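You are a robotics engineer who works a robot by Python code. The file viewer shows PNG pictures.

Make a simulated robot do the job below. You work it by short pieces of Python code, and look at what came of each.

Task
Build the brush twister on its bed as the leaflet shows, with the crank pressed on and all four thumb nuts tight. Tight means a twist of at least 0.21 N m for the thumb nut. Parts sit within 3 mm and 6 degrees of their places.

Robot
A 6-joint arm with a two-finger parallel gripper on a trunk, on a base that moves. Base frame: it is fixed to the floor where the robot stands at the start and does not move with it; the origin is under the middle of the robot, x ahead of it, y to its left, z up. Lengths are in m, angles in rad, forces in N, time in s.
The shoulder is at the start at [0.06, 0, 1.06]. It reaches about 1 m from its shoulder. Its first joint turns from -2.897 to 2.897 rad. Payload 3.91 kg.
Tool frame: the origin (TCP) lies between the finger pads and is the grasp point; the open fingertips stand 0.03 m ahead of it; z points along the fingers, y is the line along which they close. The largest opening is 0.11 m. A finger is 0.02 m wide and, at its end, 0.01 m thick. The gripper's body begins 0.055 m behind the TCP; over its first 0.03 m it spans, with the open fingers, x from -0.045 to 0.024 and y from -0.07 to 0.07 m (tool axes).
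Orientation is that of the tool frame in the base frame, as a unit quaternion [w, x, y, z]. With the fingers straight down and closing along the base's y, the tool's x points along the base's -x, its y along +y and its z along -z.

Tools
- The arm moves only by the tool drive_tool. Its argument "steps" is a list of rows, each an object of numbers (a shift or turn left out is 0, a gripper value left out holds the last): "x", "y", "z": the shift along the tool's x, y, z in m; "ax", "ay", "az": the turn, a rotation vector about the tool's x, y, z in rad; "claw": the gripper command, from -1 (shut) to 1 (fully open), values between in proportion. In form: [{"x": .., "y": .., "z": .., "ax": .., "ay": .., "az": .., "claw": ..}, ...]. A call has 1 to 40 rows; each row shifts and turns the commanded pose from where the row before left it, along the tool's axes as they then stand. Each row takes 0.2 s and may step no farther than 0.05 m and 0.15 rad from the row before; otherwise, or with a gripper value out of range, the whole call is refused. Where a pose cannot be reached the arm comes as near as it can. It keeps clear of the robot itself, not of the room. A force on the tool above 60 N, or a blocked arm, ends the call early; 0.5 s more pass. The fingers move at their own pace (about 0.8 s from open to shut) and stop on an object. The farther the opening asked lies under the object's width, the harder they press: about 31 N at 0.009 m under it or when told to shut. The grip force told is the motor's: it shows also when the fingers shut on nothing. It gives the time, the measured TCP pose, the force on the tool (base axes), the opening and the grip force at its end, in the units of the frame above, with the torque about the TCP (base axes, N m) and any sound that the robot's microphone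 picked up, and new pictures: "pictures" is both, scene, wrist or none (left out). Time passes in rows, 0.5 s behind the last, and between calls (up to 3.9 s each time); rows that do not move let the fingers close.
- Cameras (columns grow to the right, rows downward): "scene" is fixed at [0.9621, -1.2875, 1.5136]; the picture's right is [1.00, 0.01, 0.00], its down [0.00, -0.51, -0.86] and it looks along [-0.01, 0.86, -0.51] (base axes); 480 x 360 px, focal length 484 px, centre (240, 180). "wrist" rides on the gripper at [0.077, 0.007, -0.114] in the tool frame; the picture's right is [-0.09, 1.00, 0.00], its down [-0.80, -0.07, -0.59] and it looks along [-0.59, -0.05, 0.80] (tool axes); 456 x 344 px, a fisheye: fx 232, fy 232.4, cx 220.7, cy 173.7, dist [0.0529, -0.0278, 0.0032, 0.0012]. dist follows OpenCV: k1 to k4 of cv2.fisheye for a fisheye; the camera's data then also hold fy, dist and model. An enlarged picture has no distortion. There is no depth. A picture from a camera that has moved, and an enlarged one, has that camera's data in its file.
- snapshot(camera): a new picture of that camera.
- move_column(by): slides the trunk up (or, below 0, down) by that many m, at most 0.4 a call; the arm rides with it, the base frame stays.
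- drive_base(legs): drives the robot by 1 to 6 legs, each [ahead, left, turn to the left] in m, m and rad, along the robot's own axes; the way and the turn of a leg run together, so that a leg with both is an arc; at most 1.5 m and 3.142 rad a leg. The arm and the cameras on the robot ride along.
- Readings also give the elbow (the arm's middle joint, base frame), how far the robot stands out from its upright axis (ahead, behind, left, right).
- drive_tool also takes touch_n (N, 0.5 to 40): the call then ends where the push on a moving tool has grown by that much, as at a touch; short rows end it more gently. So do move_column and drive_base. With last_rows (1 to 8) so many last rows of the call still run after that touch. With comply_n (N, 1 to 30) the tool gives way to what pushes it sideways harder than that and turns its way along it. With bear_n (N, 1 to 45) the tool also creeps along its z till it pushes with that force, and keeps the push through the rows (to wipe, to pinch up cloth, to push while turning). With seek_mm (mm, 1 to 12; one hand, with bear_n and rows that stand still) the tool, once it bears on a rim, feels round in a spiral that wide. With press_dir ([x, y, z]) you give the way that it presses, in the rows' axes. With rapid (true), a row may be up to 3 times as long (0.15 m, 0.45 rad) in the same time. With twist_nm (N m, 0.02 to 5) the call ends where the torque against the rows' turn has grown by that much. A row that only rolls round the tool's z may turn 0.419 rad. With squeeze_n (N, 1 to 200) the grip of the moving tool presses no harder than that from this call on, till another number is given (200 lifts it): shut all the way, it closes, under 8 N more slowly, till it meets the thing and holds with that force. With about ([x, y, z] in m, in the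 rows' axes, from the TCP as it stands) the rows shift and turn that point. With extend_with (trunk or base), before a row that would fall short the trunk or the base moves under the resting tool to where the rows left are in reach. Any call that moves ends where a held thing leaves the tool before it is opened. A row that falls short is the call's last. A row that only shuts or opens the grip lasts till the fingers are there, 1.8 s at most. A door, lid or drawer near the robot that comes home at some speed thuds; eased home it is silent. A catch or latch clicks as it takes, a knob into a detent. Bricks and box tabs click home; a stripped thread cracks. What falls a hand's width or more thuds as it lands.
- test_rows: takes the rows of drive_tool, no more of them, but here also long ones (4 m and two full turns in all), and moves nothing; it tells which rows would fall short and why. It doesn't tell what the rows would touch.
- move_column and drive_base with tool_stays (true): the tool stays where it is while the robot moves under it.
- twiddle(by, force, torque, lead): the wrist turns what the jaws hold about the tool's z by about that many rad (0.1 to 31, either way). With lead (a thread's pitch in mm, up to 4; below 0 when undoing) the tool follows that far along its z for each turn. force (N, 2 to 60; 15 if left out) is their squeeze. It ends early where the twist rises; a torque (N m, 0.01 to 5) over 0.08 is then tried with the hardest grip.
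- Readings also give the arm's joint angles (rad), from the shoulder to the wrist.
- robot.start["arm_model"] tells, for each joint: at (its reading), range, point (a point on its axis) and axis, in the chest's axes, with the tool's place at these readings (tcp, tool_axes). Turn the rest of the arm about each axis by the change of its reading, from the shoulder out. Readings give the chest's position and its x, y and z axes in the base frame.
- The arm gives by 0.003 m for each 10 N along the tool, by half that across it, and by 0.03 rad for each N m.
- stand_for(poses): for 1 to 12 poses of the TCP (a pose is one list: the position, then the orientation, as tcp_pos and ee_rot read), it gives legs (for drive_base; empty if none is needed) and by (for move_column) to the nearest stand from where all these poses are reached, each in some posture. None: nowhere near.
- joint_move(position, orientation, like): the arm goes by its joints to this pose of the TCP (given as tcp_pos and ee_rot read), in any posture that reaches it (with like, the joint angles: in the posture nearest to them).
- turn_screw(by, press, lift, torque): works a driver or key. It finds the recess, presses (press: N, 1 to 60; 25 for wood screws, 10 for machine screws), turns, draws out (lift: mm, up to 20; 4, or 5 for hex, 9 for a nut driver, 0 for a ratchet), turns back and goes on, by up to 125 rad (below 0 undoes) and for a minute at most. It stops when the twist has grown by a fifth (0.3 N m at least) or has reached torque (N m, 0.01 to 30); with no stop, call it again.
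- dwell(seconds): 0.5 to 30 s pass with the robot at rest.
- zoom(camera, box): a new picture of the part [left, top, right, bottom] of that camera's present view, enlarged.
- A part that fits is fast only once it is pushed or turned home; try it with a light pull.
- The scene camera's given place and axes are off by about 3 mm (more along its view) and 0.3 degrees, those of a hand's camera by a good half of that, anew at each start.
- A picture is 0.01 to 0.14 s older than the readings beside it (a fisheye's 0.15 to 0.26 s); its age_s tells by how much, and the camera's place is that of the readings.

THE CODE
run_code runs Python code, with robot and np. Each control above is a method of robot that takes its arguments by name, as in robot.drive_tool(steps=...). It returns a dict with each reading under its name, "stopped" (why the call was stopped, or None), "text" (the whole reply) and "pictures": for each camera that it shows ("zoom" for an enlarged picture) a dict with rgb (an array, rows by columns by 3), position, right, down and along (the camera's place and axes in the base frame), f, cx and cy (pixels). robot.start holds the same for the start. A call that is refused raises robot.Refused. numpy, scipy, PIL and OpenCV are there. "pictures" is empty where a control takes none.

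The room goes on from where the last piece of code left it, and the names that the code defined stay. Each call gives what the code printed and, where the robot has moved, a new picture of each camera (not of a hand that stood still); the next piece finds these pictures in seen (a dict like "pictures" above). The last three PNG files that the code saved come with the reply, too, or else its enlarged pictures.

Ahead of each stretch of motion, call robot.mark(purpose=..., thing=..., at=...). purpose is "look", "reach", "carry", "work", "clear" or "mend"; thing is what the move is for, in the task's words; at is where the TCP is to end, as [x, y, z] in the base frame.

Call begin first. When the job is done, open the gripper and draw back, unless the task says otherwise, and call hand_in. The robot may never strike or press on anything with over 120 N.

Request:
begin()

```text
The code runs in /workdir/runs/start0.
t: 0.0
tcp_pos: [0.4302, 0.0828, 1.1278]
ee_rot: [-0.001, 0.0, 1.0, 0.0]
force: [0.4, 0.2, -0.1]
wrist_torque: [-0.01, -0.03, 0.01]
finger_gap: 0.1099
gripper_force: 0.0
joint angles: [-0.394, 0.223, 0.0, 1.66, 0.0, 1.258, 0.394]
elbow: [0.1033, 0.0153, 1.4908]
trunk travel left (down, up): [-0.475, 0.065]
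robot x, y, heading: [0.0018, -0.003, 0.002]
stands out: [0.478, 0.28, 0.28, 0.28]
chest position: [-0.0006, 0.0005, 1.0598]
chest axes: [[1.0, 0.0, -0.0004], [0.0, 1.0, -0.0003], [0.0004, 0.0003, 1.0]]
at 0 s; pictures: scene, wrist
```

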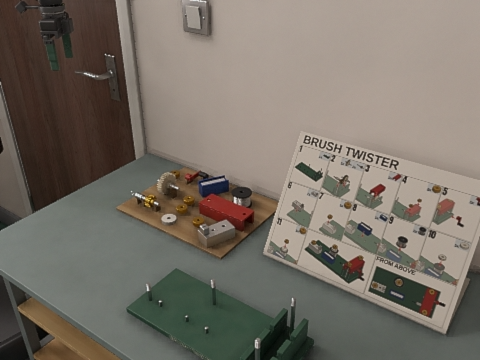

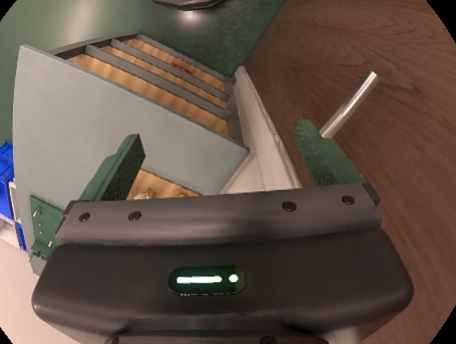

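```python
import numpy as np, cv2
from PIL import Image
print(robot.start.keys())
print(robot.start['text'] if 'text' in robot.start else '')
print(robot.start['arm_model'])
for k,v in robot.start['pictures'].items():
    print(k,{a:b for a,b in v.items() if a!='rgb'})
def Z(cam,box,name=None,scale=1):
    r=robot.zoom(camera=cam,box=list(box))
    p=r['pictures']['zoom']
    if name:
        im=Image.fromarray(p['rgb'])
        if scale!=1: im=im.resize((int(im.width*scale),int(im.height*scale)),Image.LANCZOS)
        im.save(name)
    return p
p=Z('scene',[255,125,480,340],'a.png',2)
print(p['rgb'].shape,{a:b for a,b in p.items() if a!='rgb'})
p=Z('scene',[110,150,280,270],'b.png',2)
p=Z('scene',[110,240,330,360],'c.png',2)
```

```text
dict_keys(['stopped', 'text', 't', 'tcp_pos', 'ee_rot', 'force', 'wrist_torque', 'finger_gap', 'gripper_force', 'joint angles', 'elbow', 'trunk travel left (down, up)', 'robot x, y, heading', 'stands out', 'chest position', 'chest axes', 'pictures', 'arm_model'])
t: 0.0
tcp_pos: [0.4302, 0.0828, 1.1278]
ee_rot: [-0.001, 0.0, 1.0, 0.0]
force: [0.4, 0.2, -0.1]
wrist_torque: [-0.01, -0.03, 0.01]
finger_gap: 0.1099
gripper_force: 0.0
joint angles: [-0.394, 0.223, 0.0, 1.66, 0.0, 1.258, 0.394]
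elbow: [0.1033, 0.0153, 1.4908]
trunk travel left (down, up): [-0.475, 0.065]
robot x, y, heading: [0.0018, -0.003, 0.002]
stands out: [0.478, 0.28, 0.28, 0.28]
chest position: [-0.0006, 0.0005, 1.0598]
chest axes: [[1.0, 0.0, -0.0004], [0.0, 1.0, -0.0003], [0.0004, 0.0003, 1.0]]
{'at': [-0.39427, 0.22358, 0.0, 1.66033, 0.0, 1.25768, 0.39427], 'range': [[-2.86234, 2.86234], [-1.46608, 2.05949], [0.0, 0.0], [0.03491, 2.6529], [-2.86234, 2.86234], [-2.00713, 2.00713], [-3.00197, 3.00197]], 'point': [[0.0596, -0.0003, -0.1799], [0.0595, -0.0003, 0.0001], [0.0859, 0.0107, 0.1259], [0.1024, 0.0175, 0.4306], [0.1894, 0.0537, 0.3475], [0.4294, 0.0831, 0.2722], [0.4295, 0.0831, 0.2022]], 'axis': [[0.0004, 0.0003, -1.0], [-0.3842, 0.9232, 0.0001], [0.0, 0.0, 0.0], [-0.3842, 0.9232, 0.0001], [0.8785, 0.3656, -0.3076], [-0.3842, 0.9232, 0.0001], [0.0004, 0.0002, -1.0]], 'slides': [False, False, False, False, False, False, False], 'tcp': [0.4295, 0.0831, 0.0672], 'tool_axes': [[-1.0, -0.0001, -0.0004], [-0.0001, 1.0, 0.0002], [0.0004, 0.0002, -1.0]]}
scene {'position': array([ 0.9621, -1.2875,  1.5136]), 'right': array([1.    , 0.0088, 0.    ]), 'down': array([ 0.0045, -0.508 , -0.8614]), 'along': array([-0.0076,  0.8613, -0.508 ]), 'f': 484.3, 'cx': 240.0, 'cy': 180.0, 'age_s': 0.049}
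wrist {'position': array([0.3541, 0.0907, 1.2415]), 'right': array([8.800e-02, 9.961e-01, 2.000e-04]), 'down': array([ 0.8009, -0.0709,  0.5946]), 'along': array([ 0.5922, -0.0521, -0.804 ]), 'f': 232.0, 'cx': 220.7, 'cy': 173.7, 'fy': 232.4, 'dist': array([ 0.0529, -0.0278,  0.0032,  0.0012]), 'model': 'fisheye', 'age_s': 0.191}
(360, 480, 3) {'position': array([ 0.9621, -1.2875,  1.5136]), 'right': array([1.    , 0.0088, 0.    ]), 'down': array([ 0.0045, -0.508 , -0.8614]), 'along': array([-0.0076,  0.8613, -0.508 ]), 'f': 810.9, 'cx': 78.1, 'cy': 92.1, 'age_s': 0.049}
at 0 s; pictures: a.png, b.png, c.png
```

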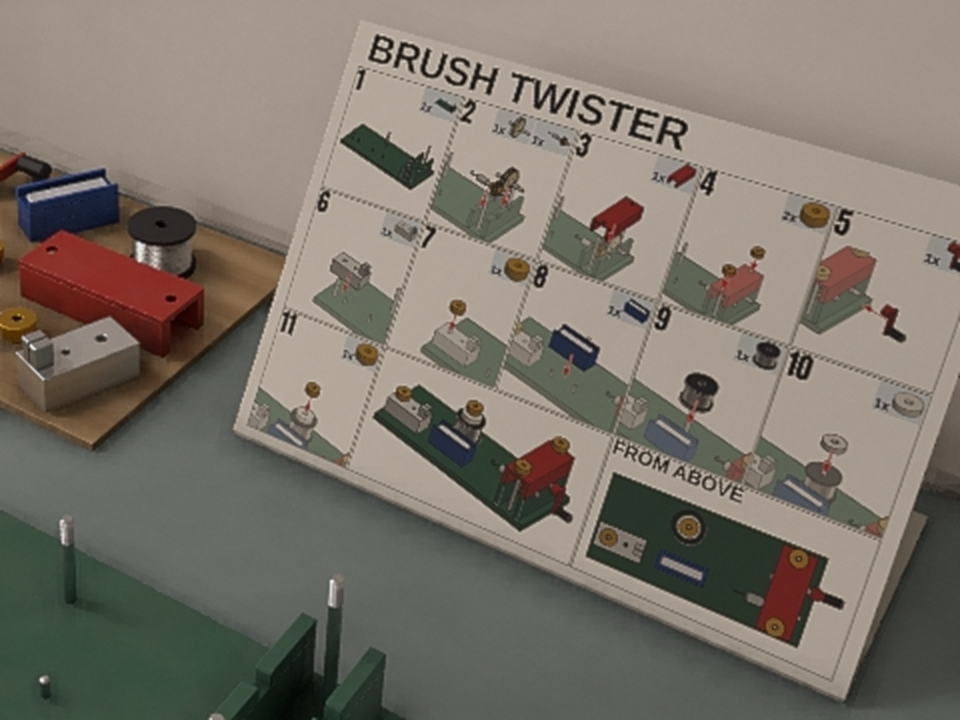

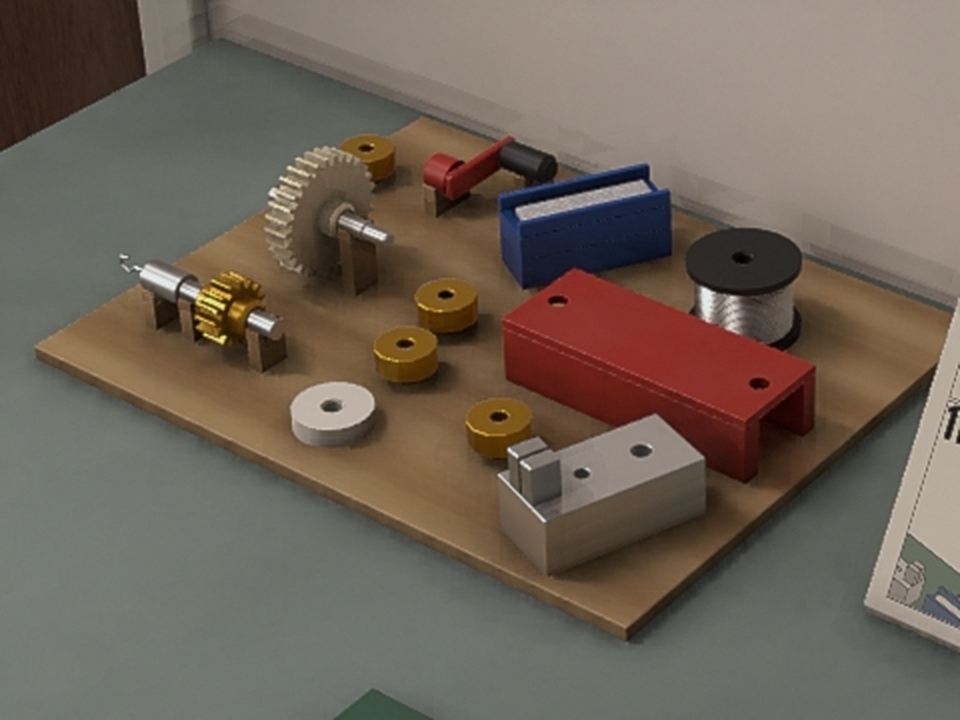

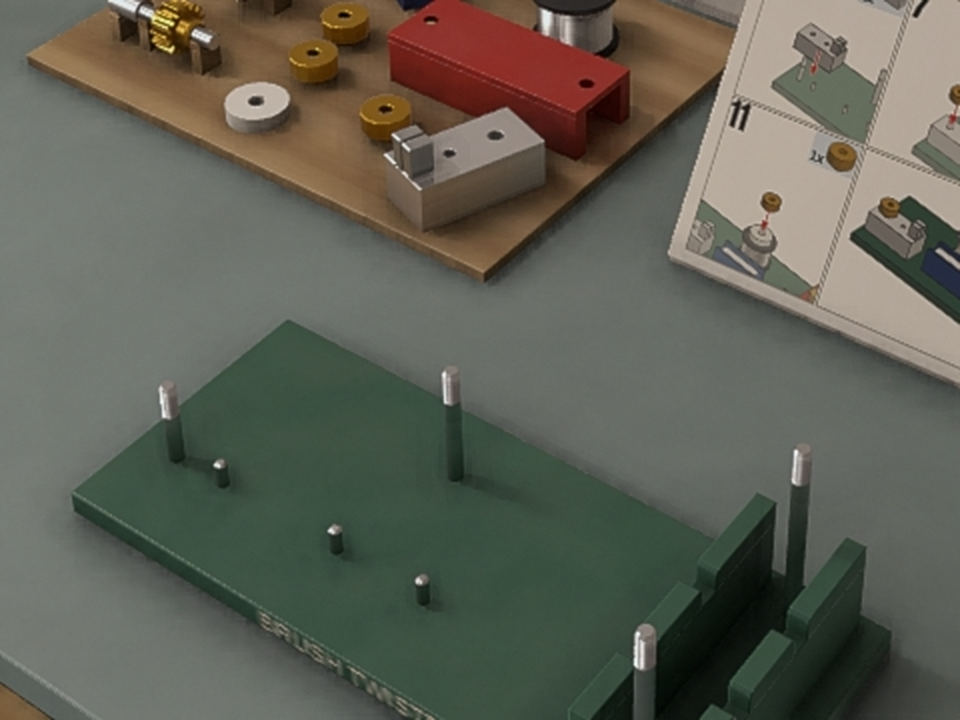

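```python
Z('scene',[290,138,370,198],'a.png',2.5)
Z('scene',[355,155,435,215],'b.png',2.5)
Z('scene',[410,175,480,228],'c.png',2.5)
```

```text
at 0 s; pictures: a.png, b.png, c.png
```

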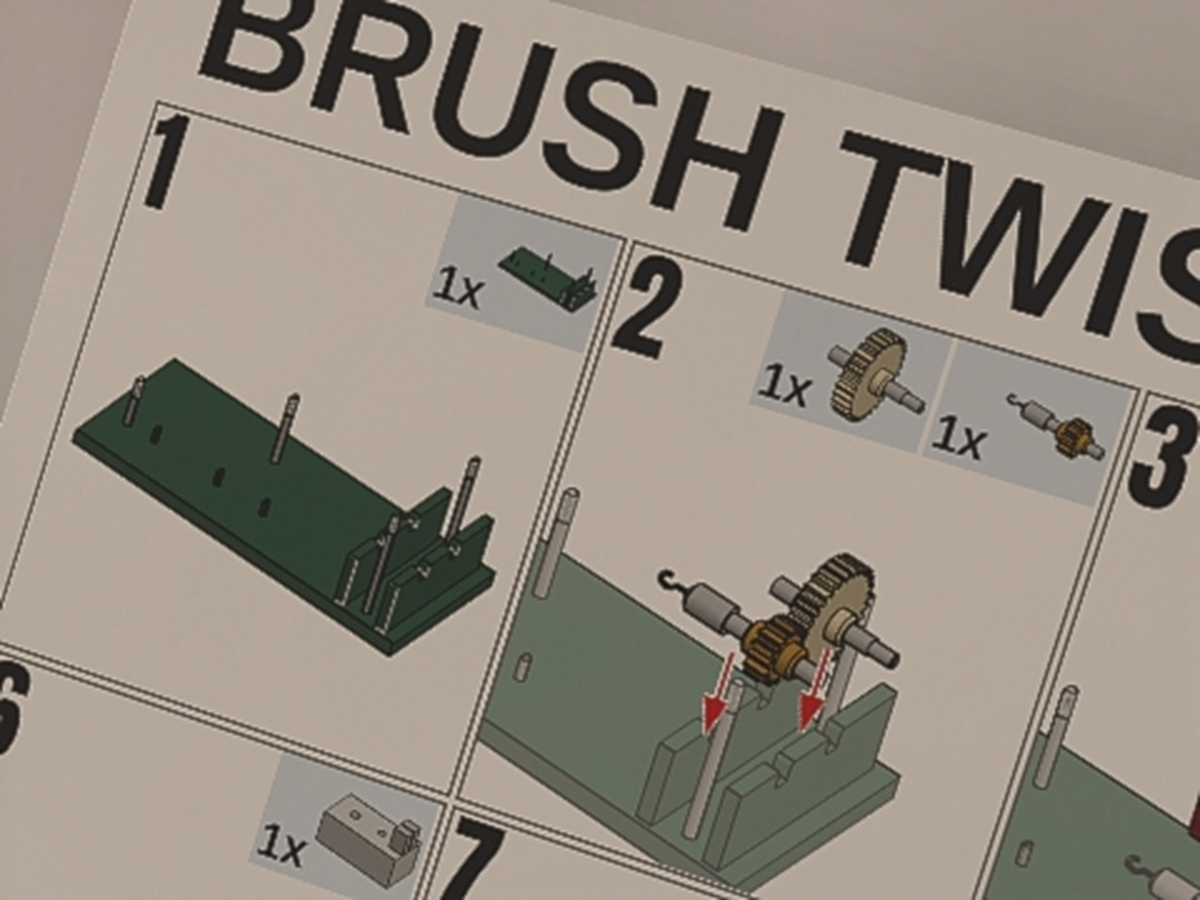

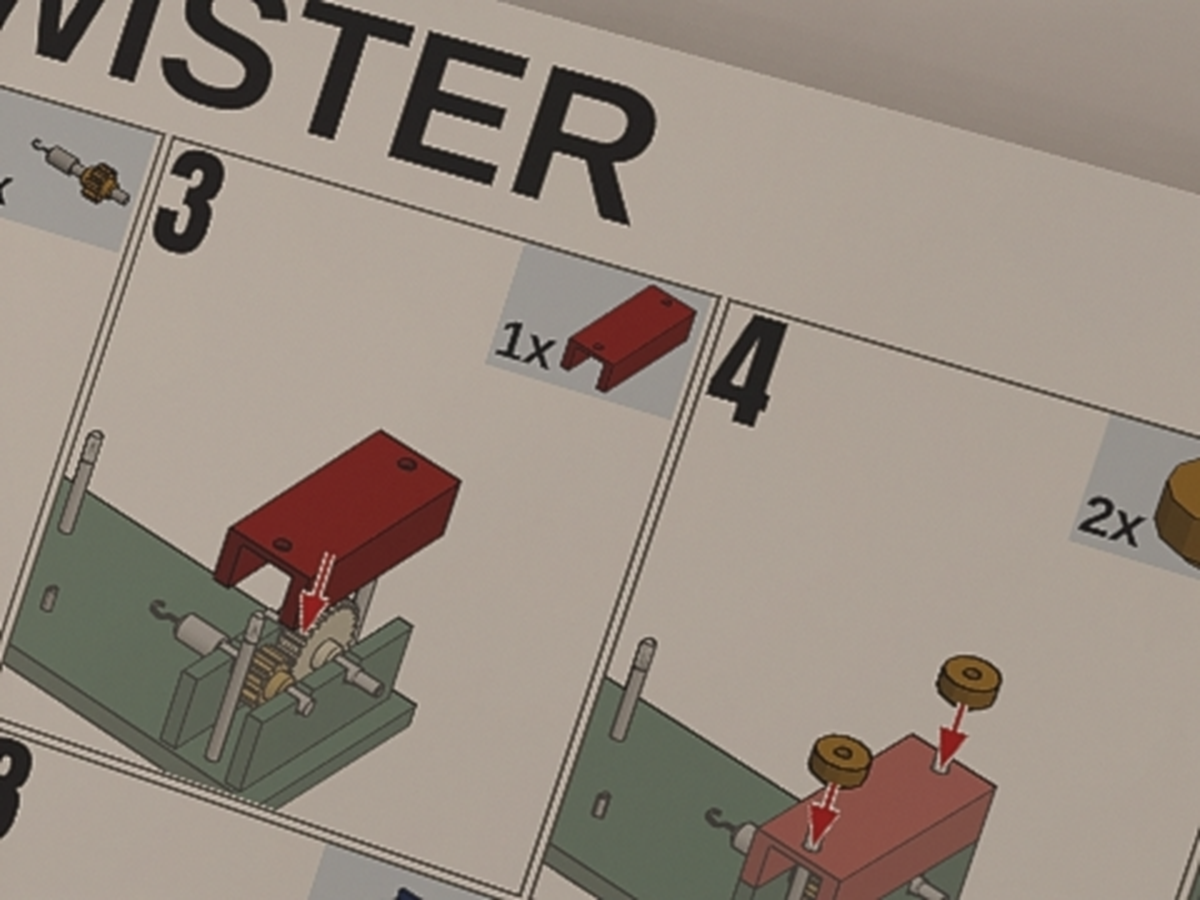

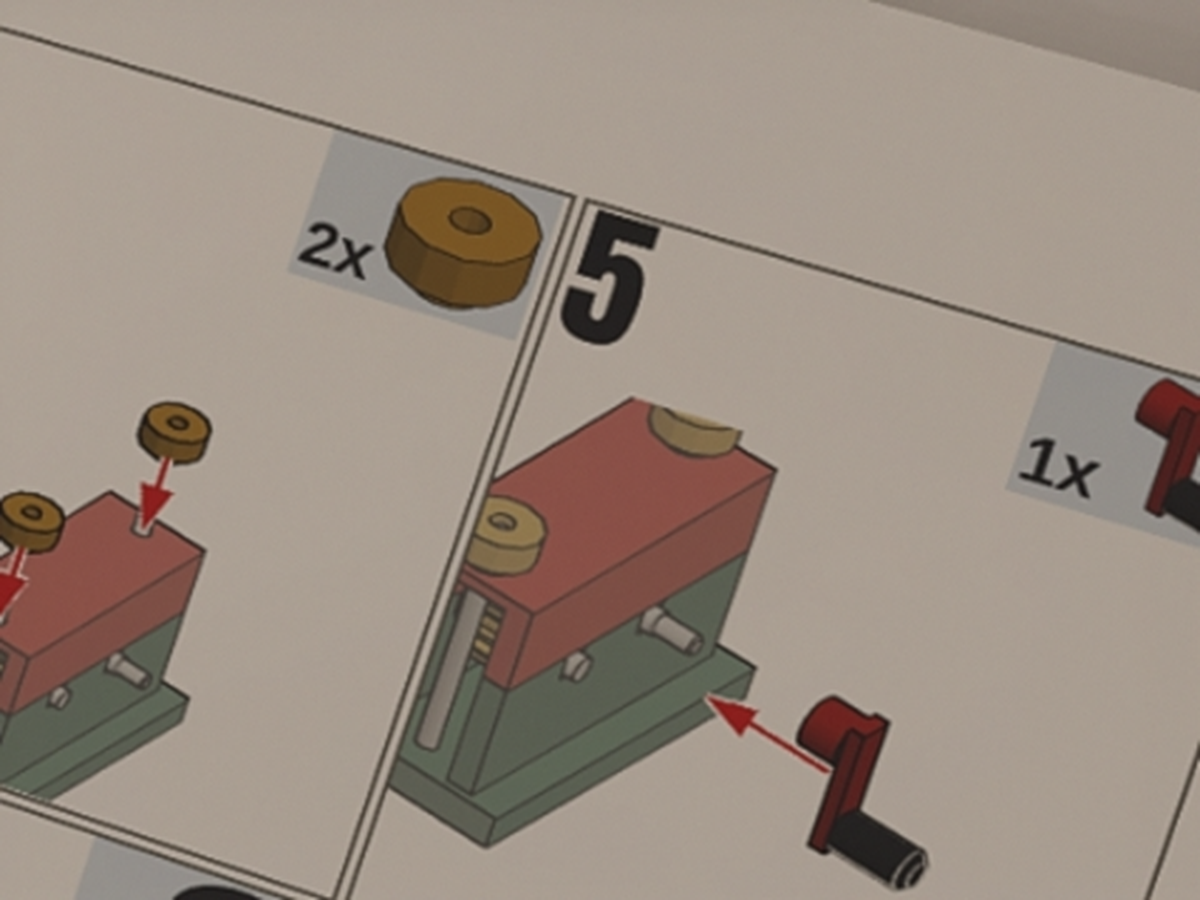

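```python
Z('scene',[272,178,352,238],'a.png',2.5)
Z('scene',[298,232,378,292],'b.png',2.5)
Z('scene',[367,255,457,323],'c.png',2.5)
```

```text
at 0 s; pictures: a.png, b.png, c.png
```

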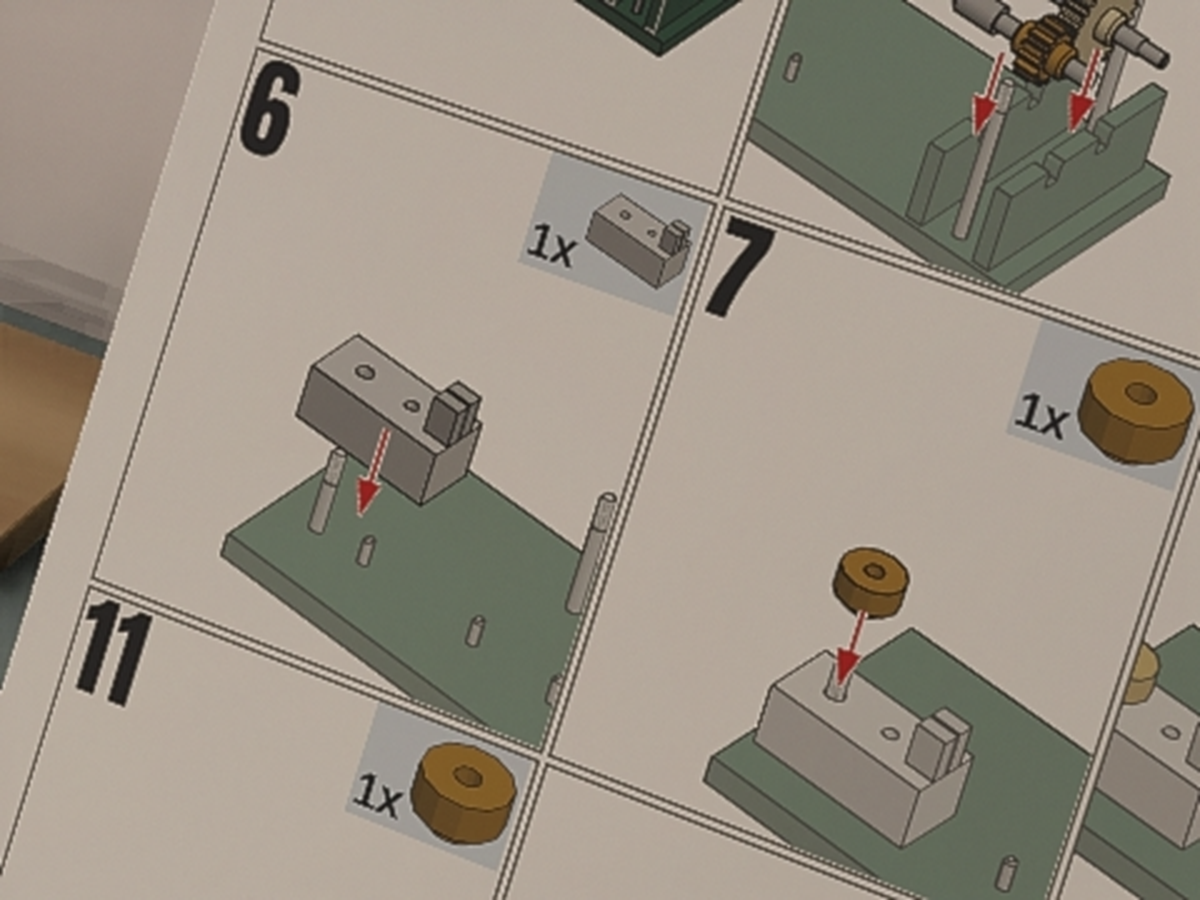

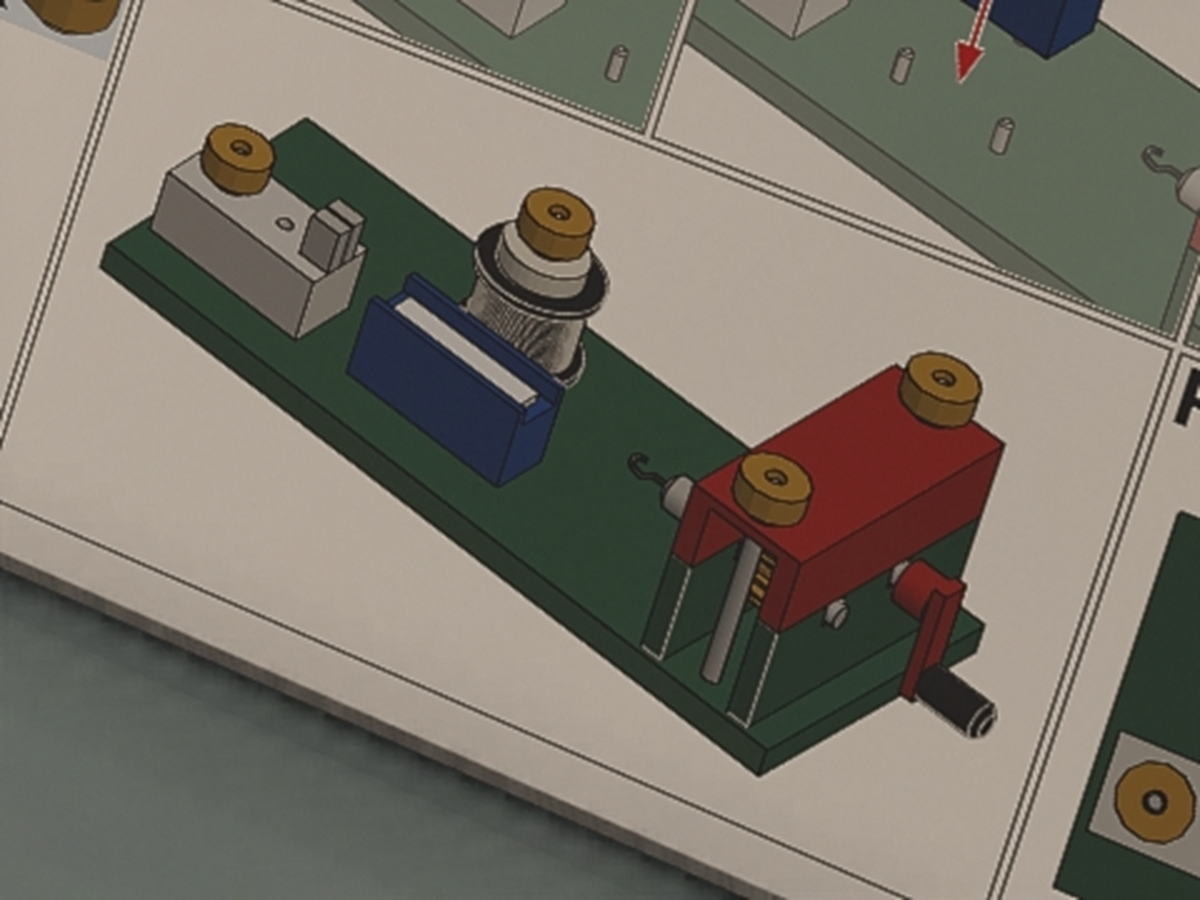

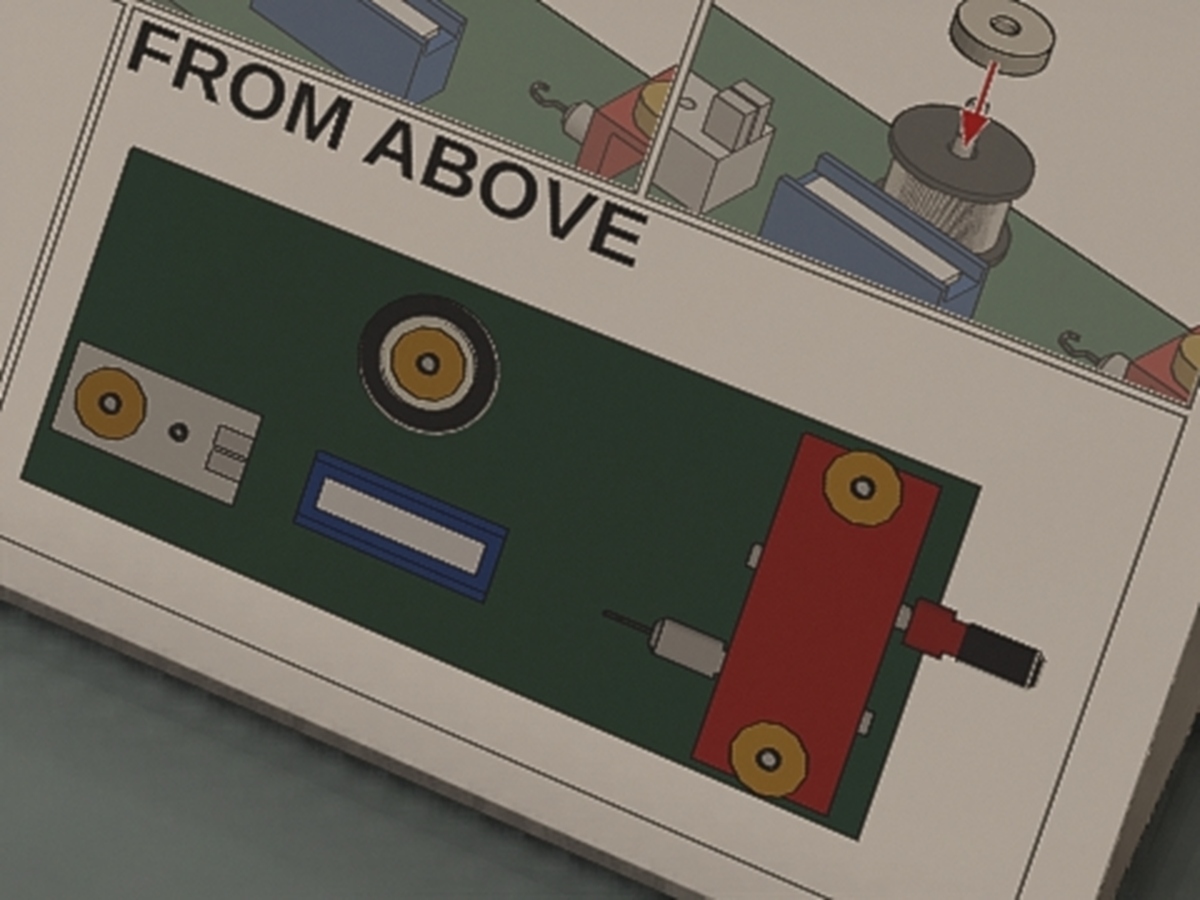

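```python
Z('scene',[340,200,420,260],'a.png',2.5)
Z('scene',[400,215,480,275],'b.png',2.5)
Z('scene',[260,210,340,270],'c.png',2.5)
```

```text
at 0 s; pictures: a.png, b.png, c.png
```

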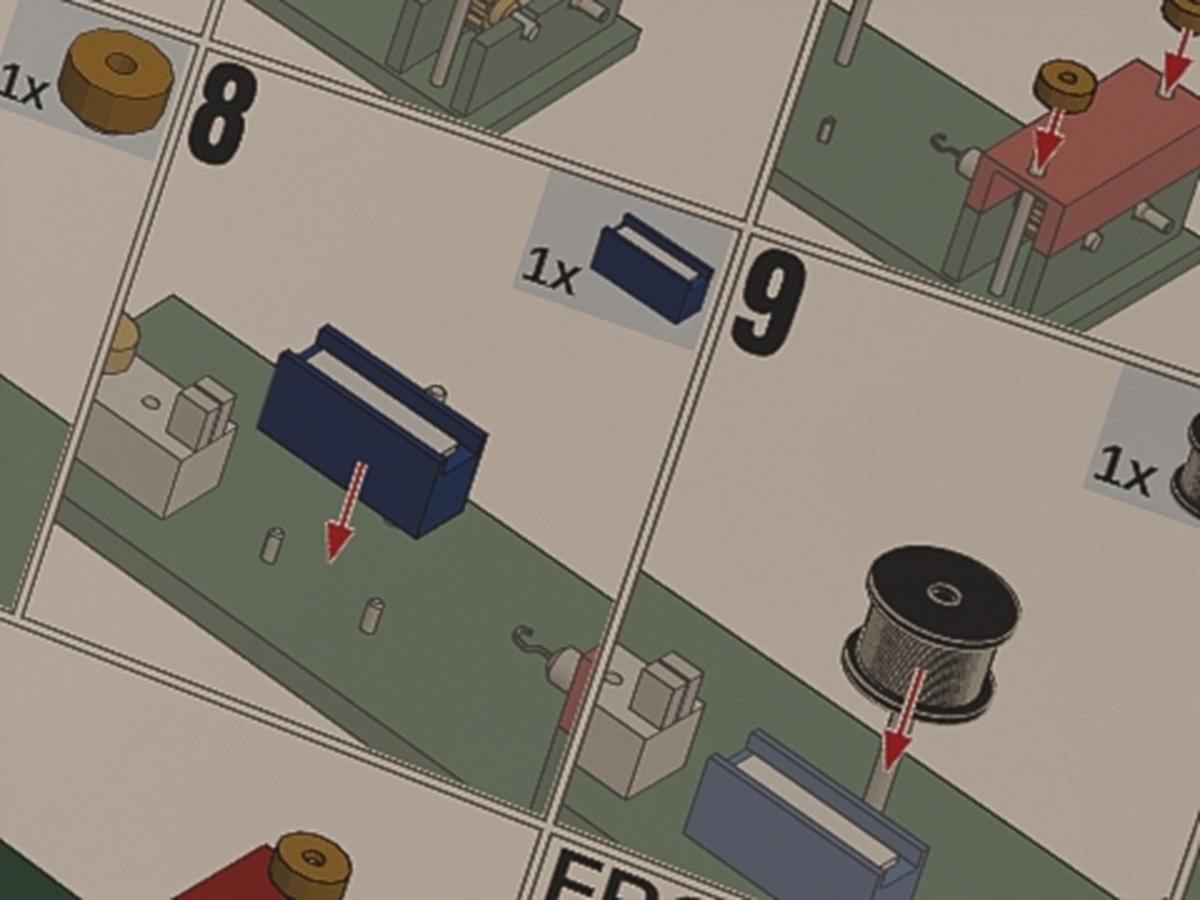

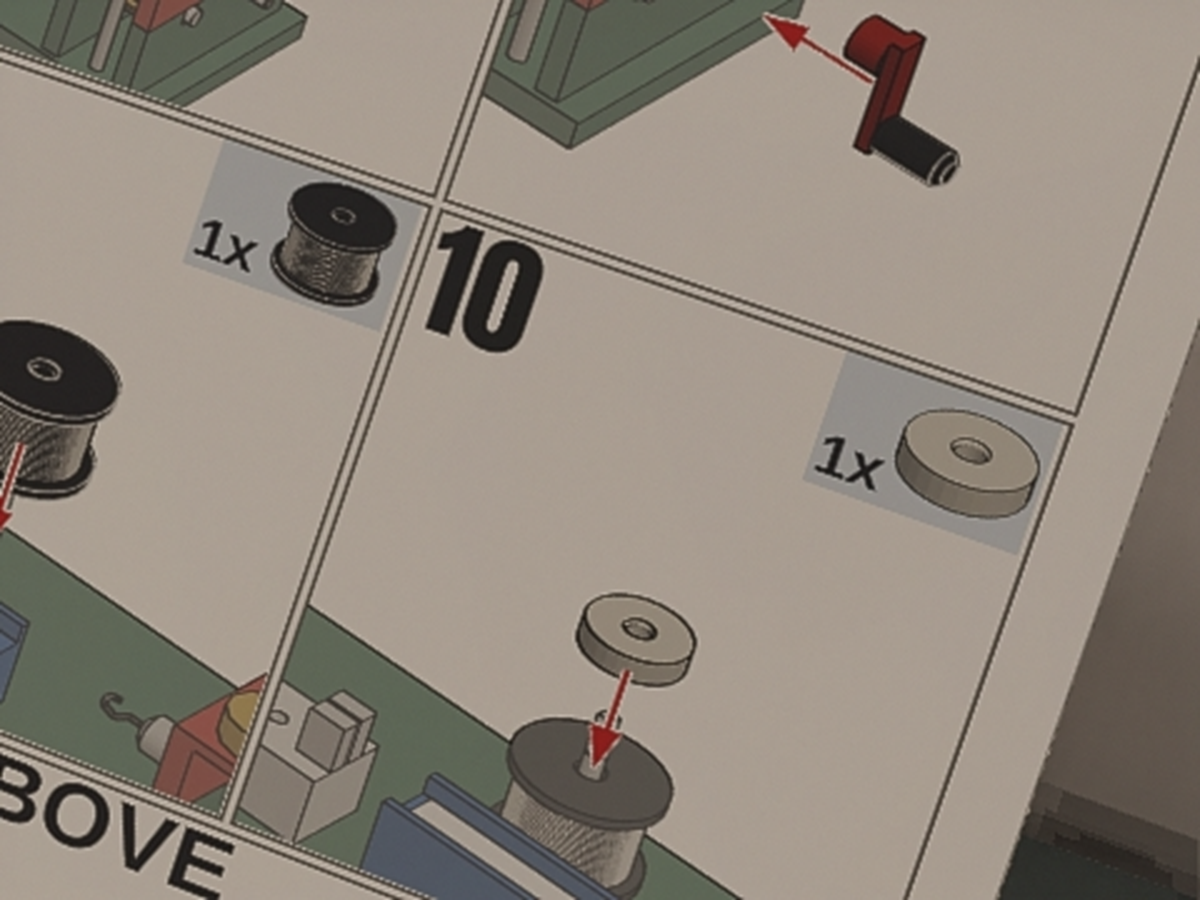

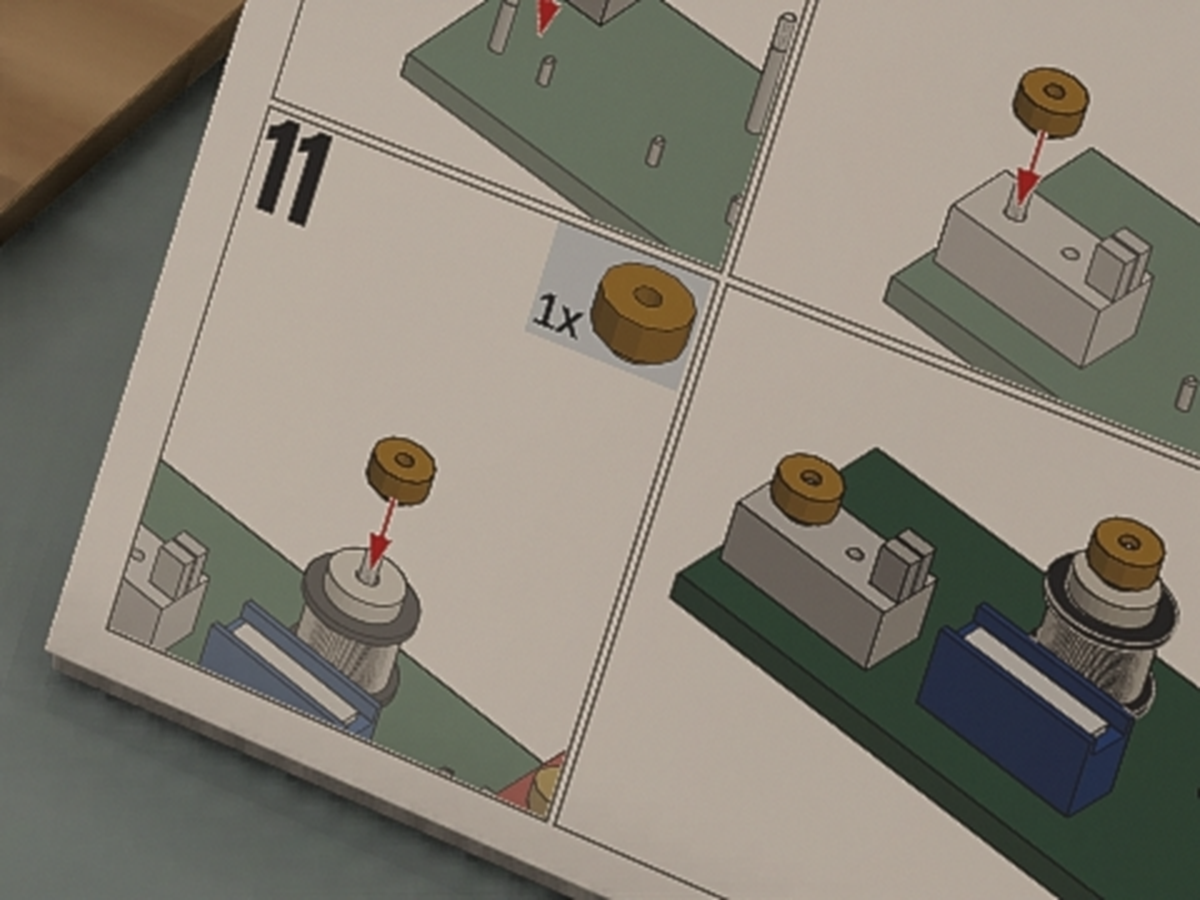

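```python
Z('scene',[120,165,200,225],'a.png',2.5)
Z('scene',[175,160,255,220],'b.png',2.5)
Z('scene',[180,195,260,255],'c.png',2.5)
```

```text
at 0 s; pictures: a.png, b.png, c.png
```

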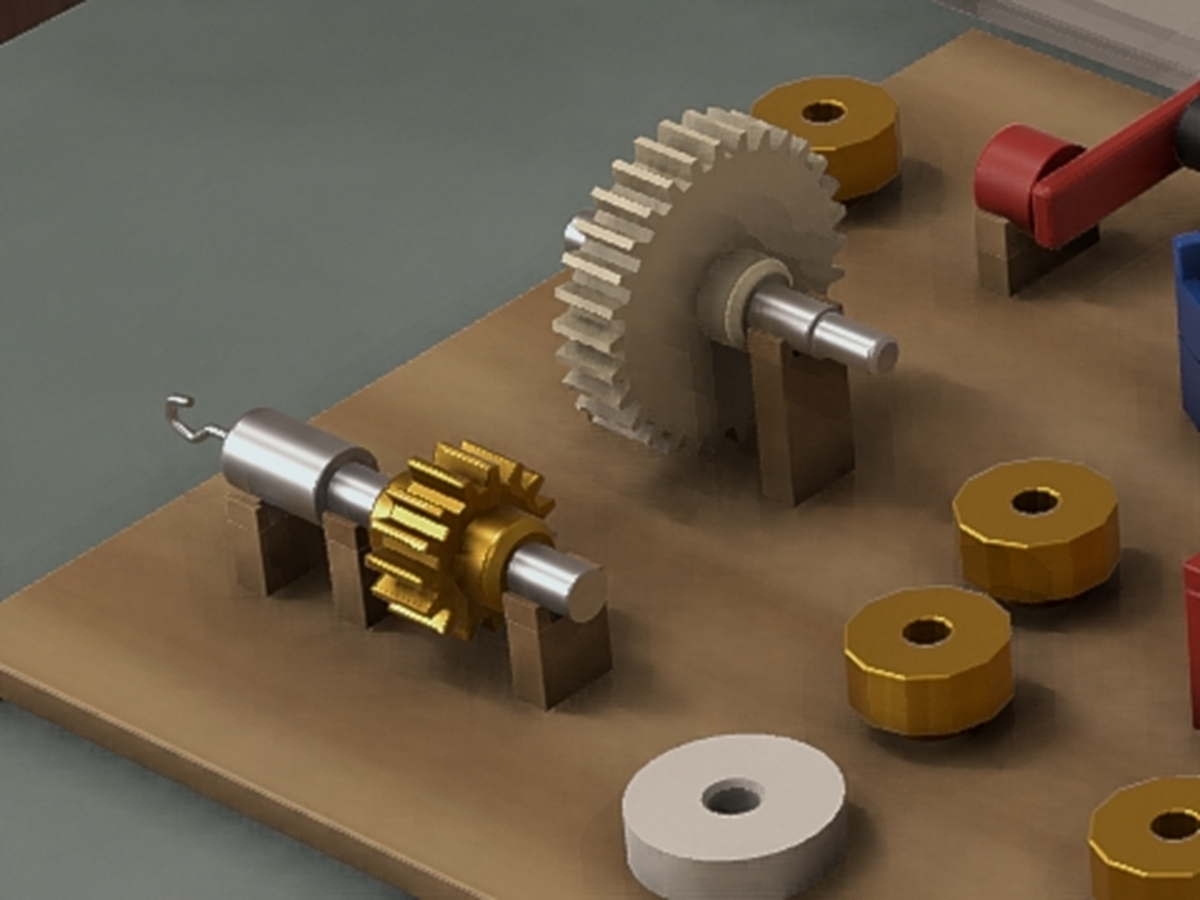

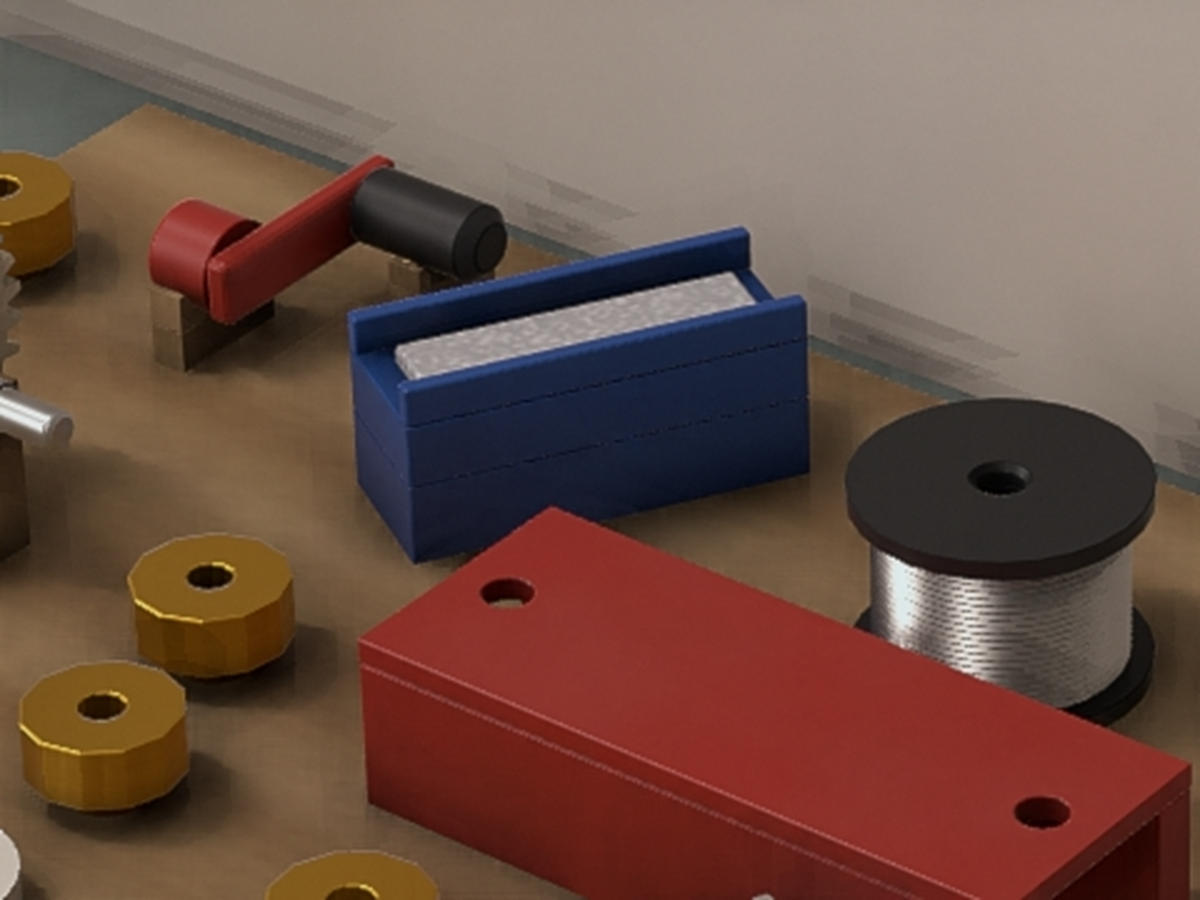

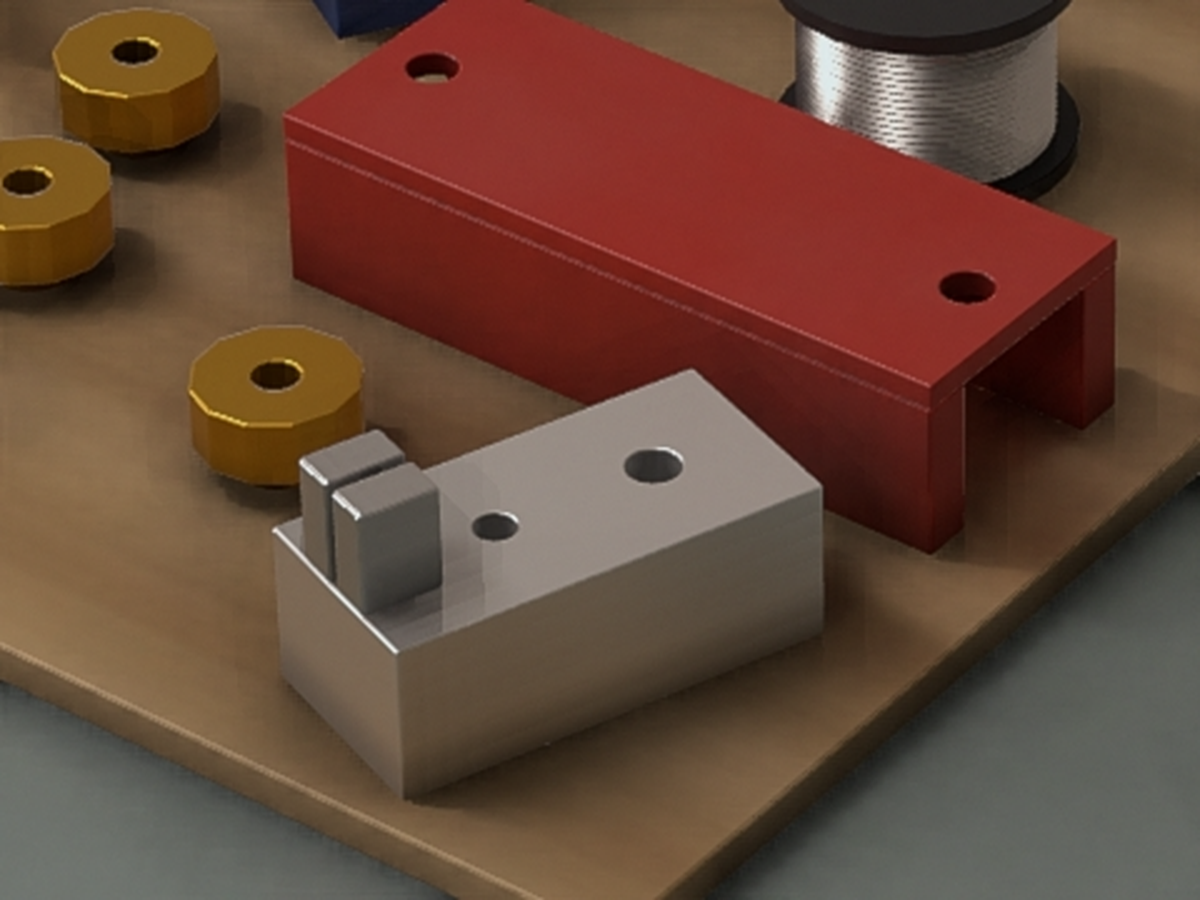

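```python
S0=robot.start['pictures']['scene']; W0=robot.start['pictures']['wrist']
Image.fromarray(W0['rgb']).resize((456*3,344*3),Image.LANCZOS).save('a.png')
Image.fromarray(S0['rgb']).resize((480*3,360*3),Image.LANCZOS).save('b.png')
pw1=Z('wrist',[0,180,100,270],'c.png',2.5)
print({a:b for a,b in pw1.items() if a!='rgb'},pw1['rgb'].shape)
```

```text
{'position': array([0.3541, 0.0907, 1.2415]), 'right': array([8.800e-02, 9.961e-01, 2.000e-04]), 'down': array([ 0.8009, -0.0709,  0.5946]), 'along': array([ 0.5922, -0.0521, -0.804 ]), 'f': 513.6, 'cx': 745.7, 'cy': 57.8, 'age_s': 0.191} (456, 456, 3)
at 0 s; pictures: a.png, b.png, c.png
```

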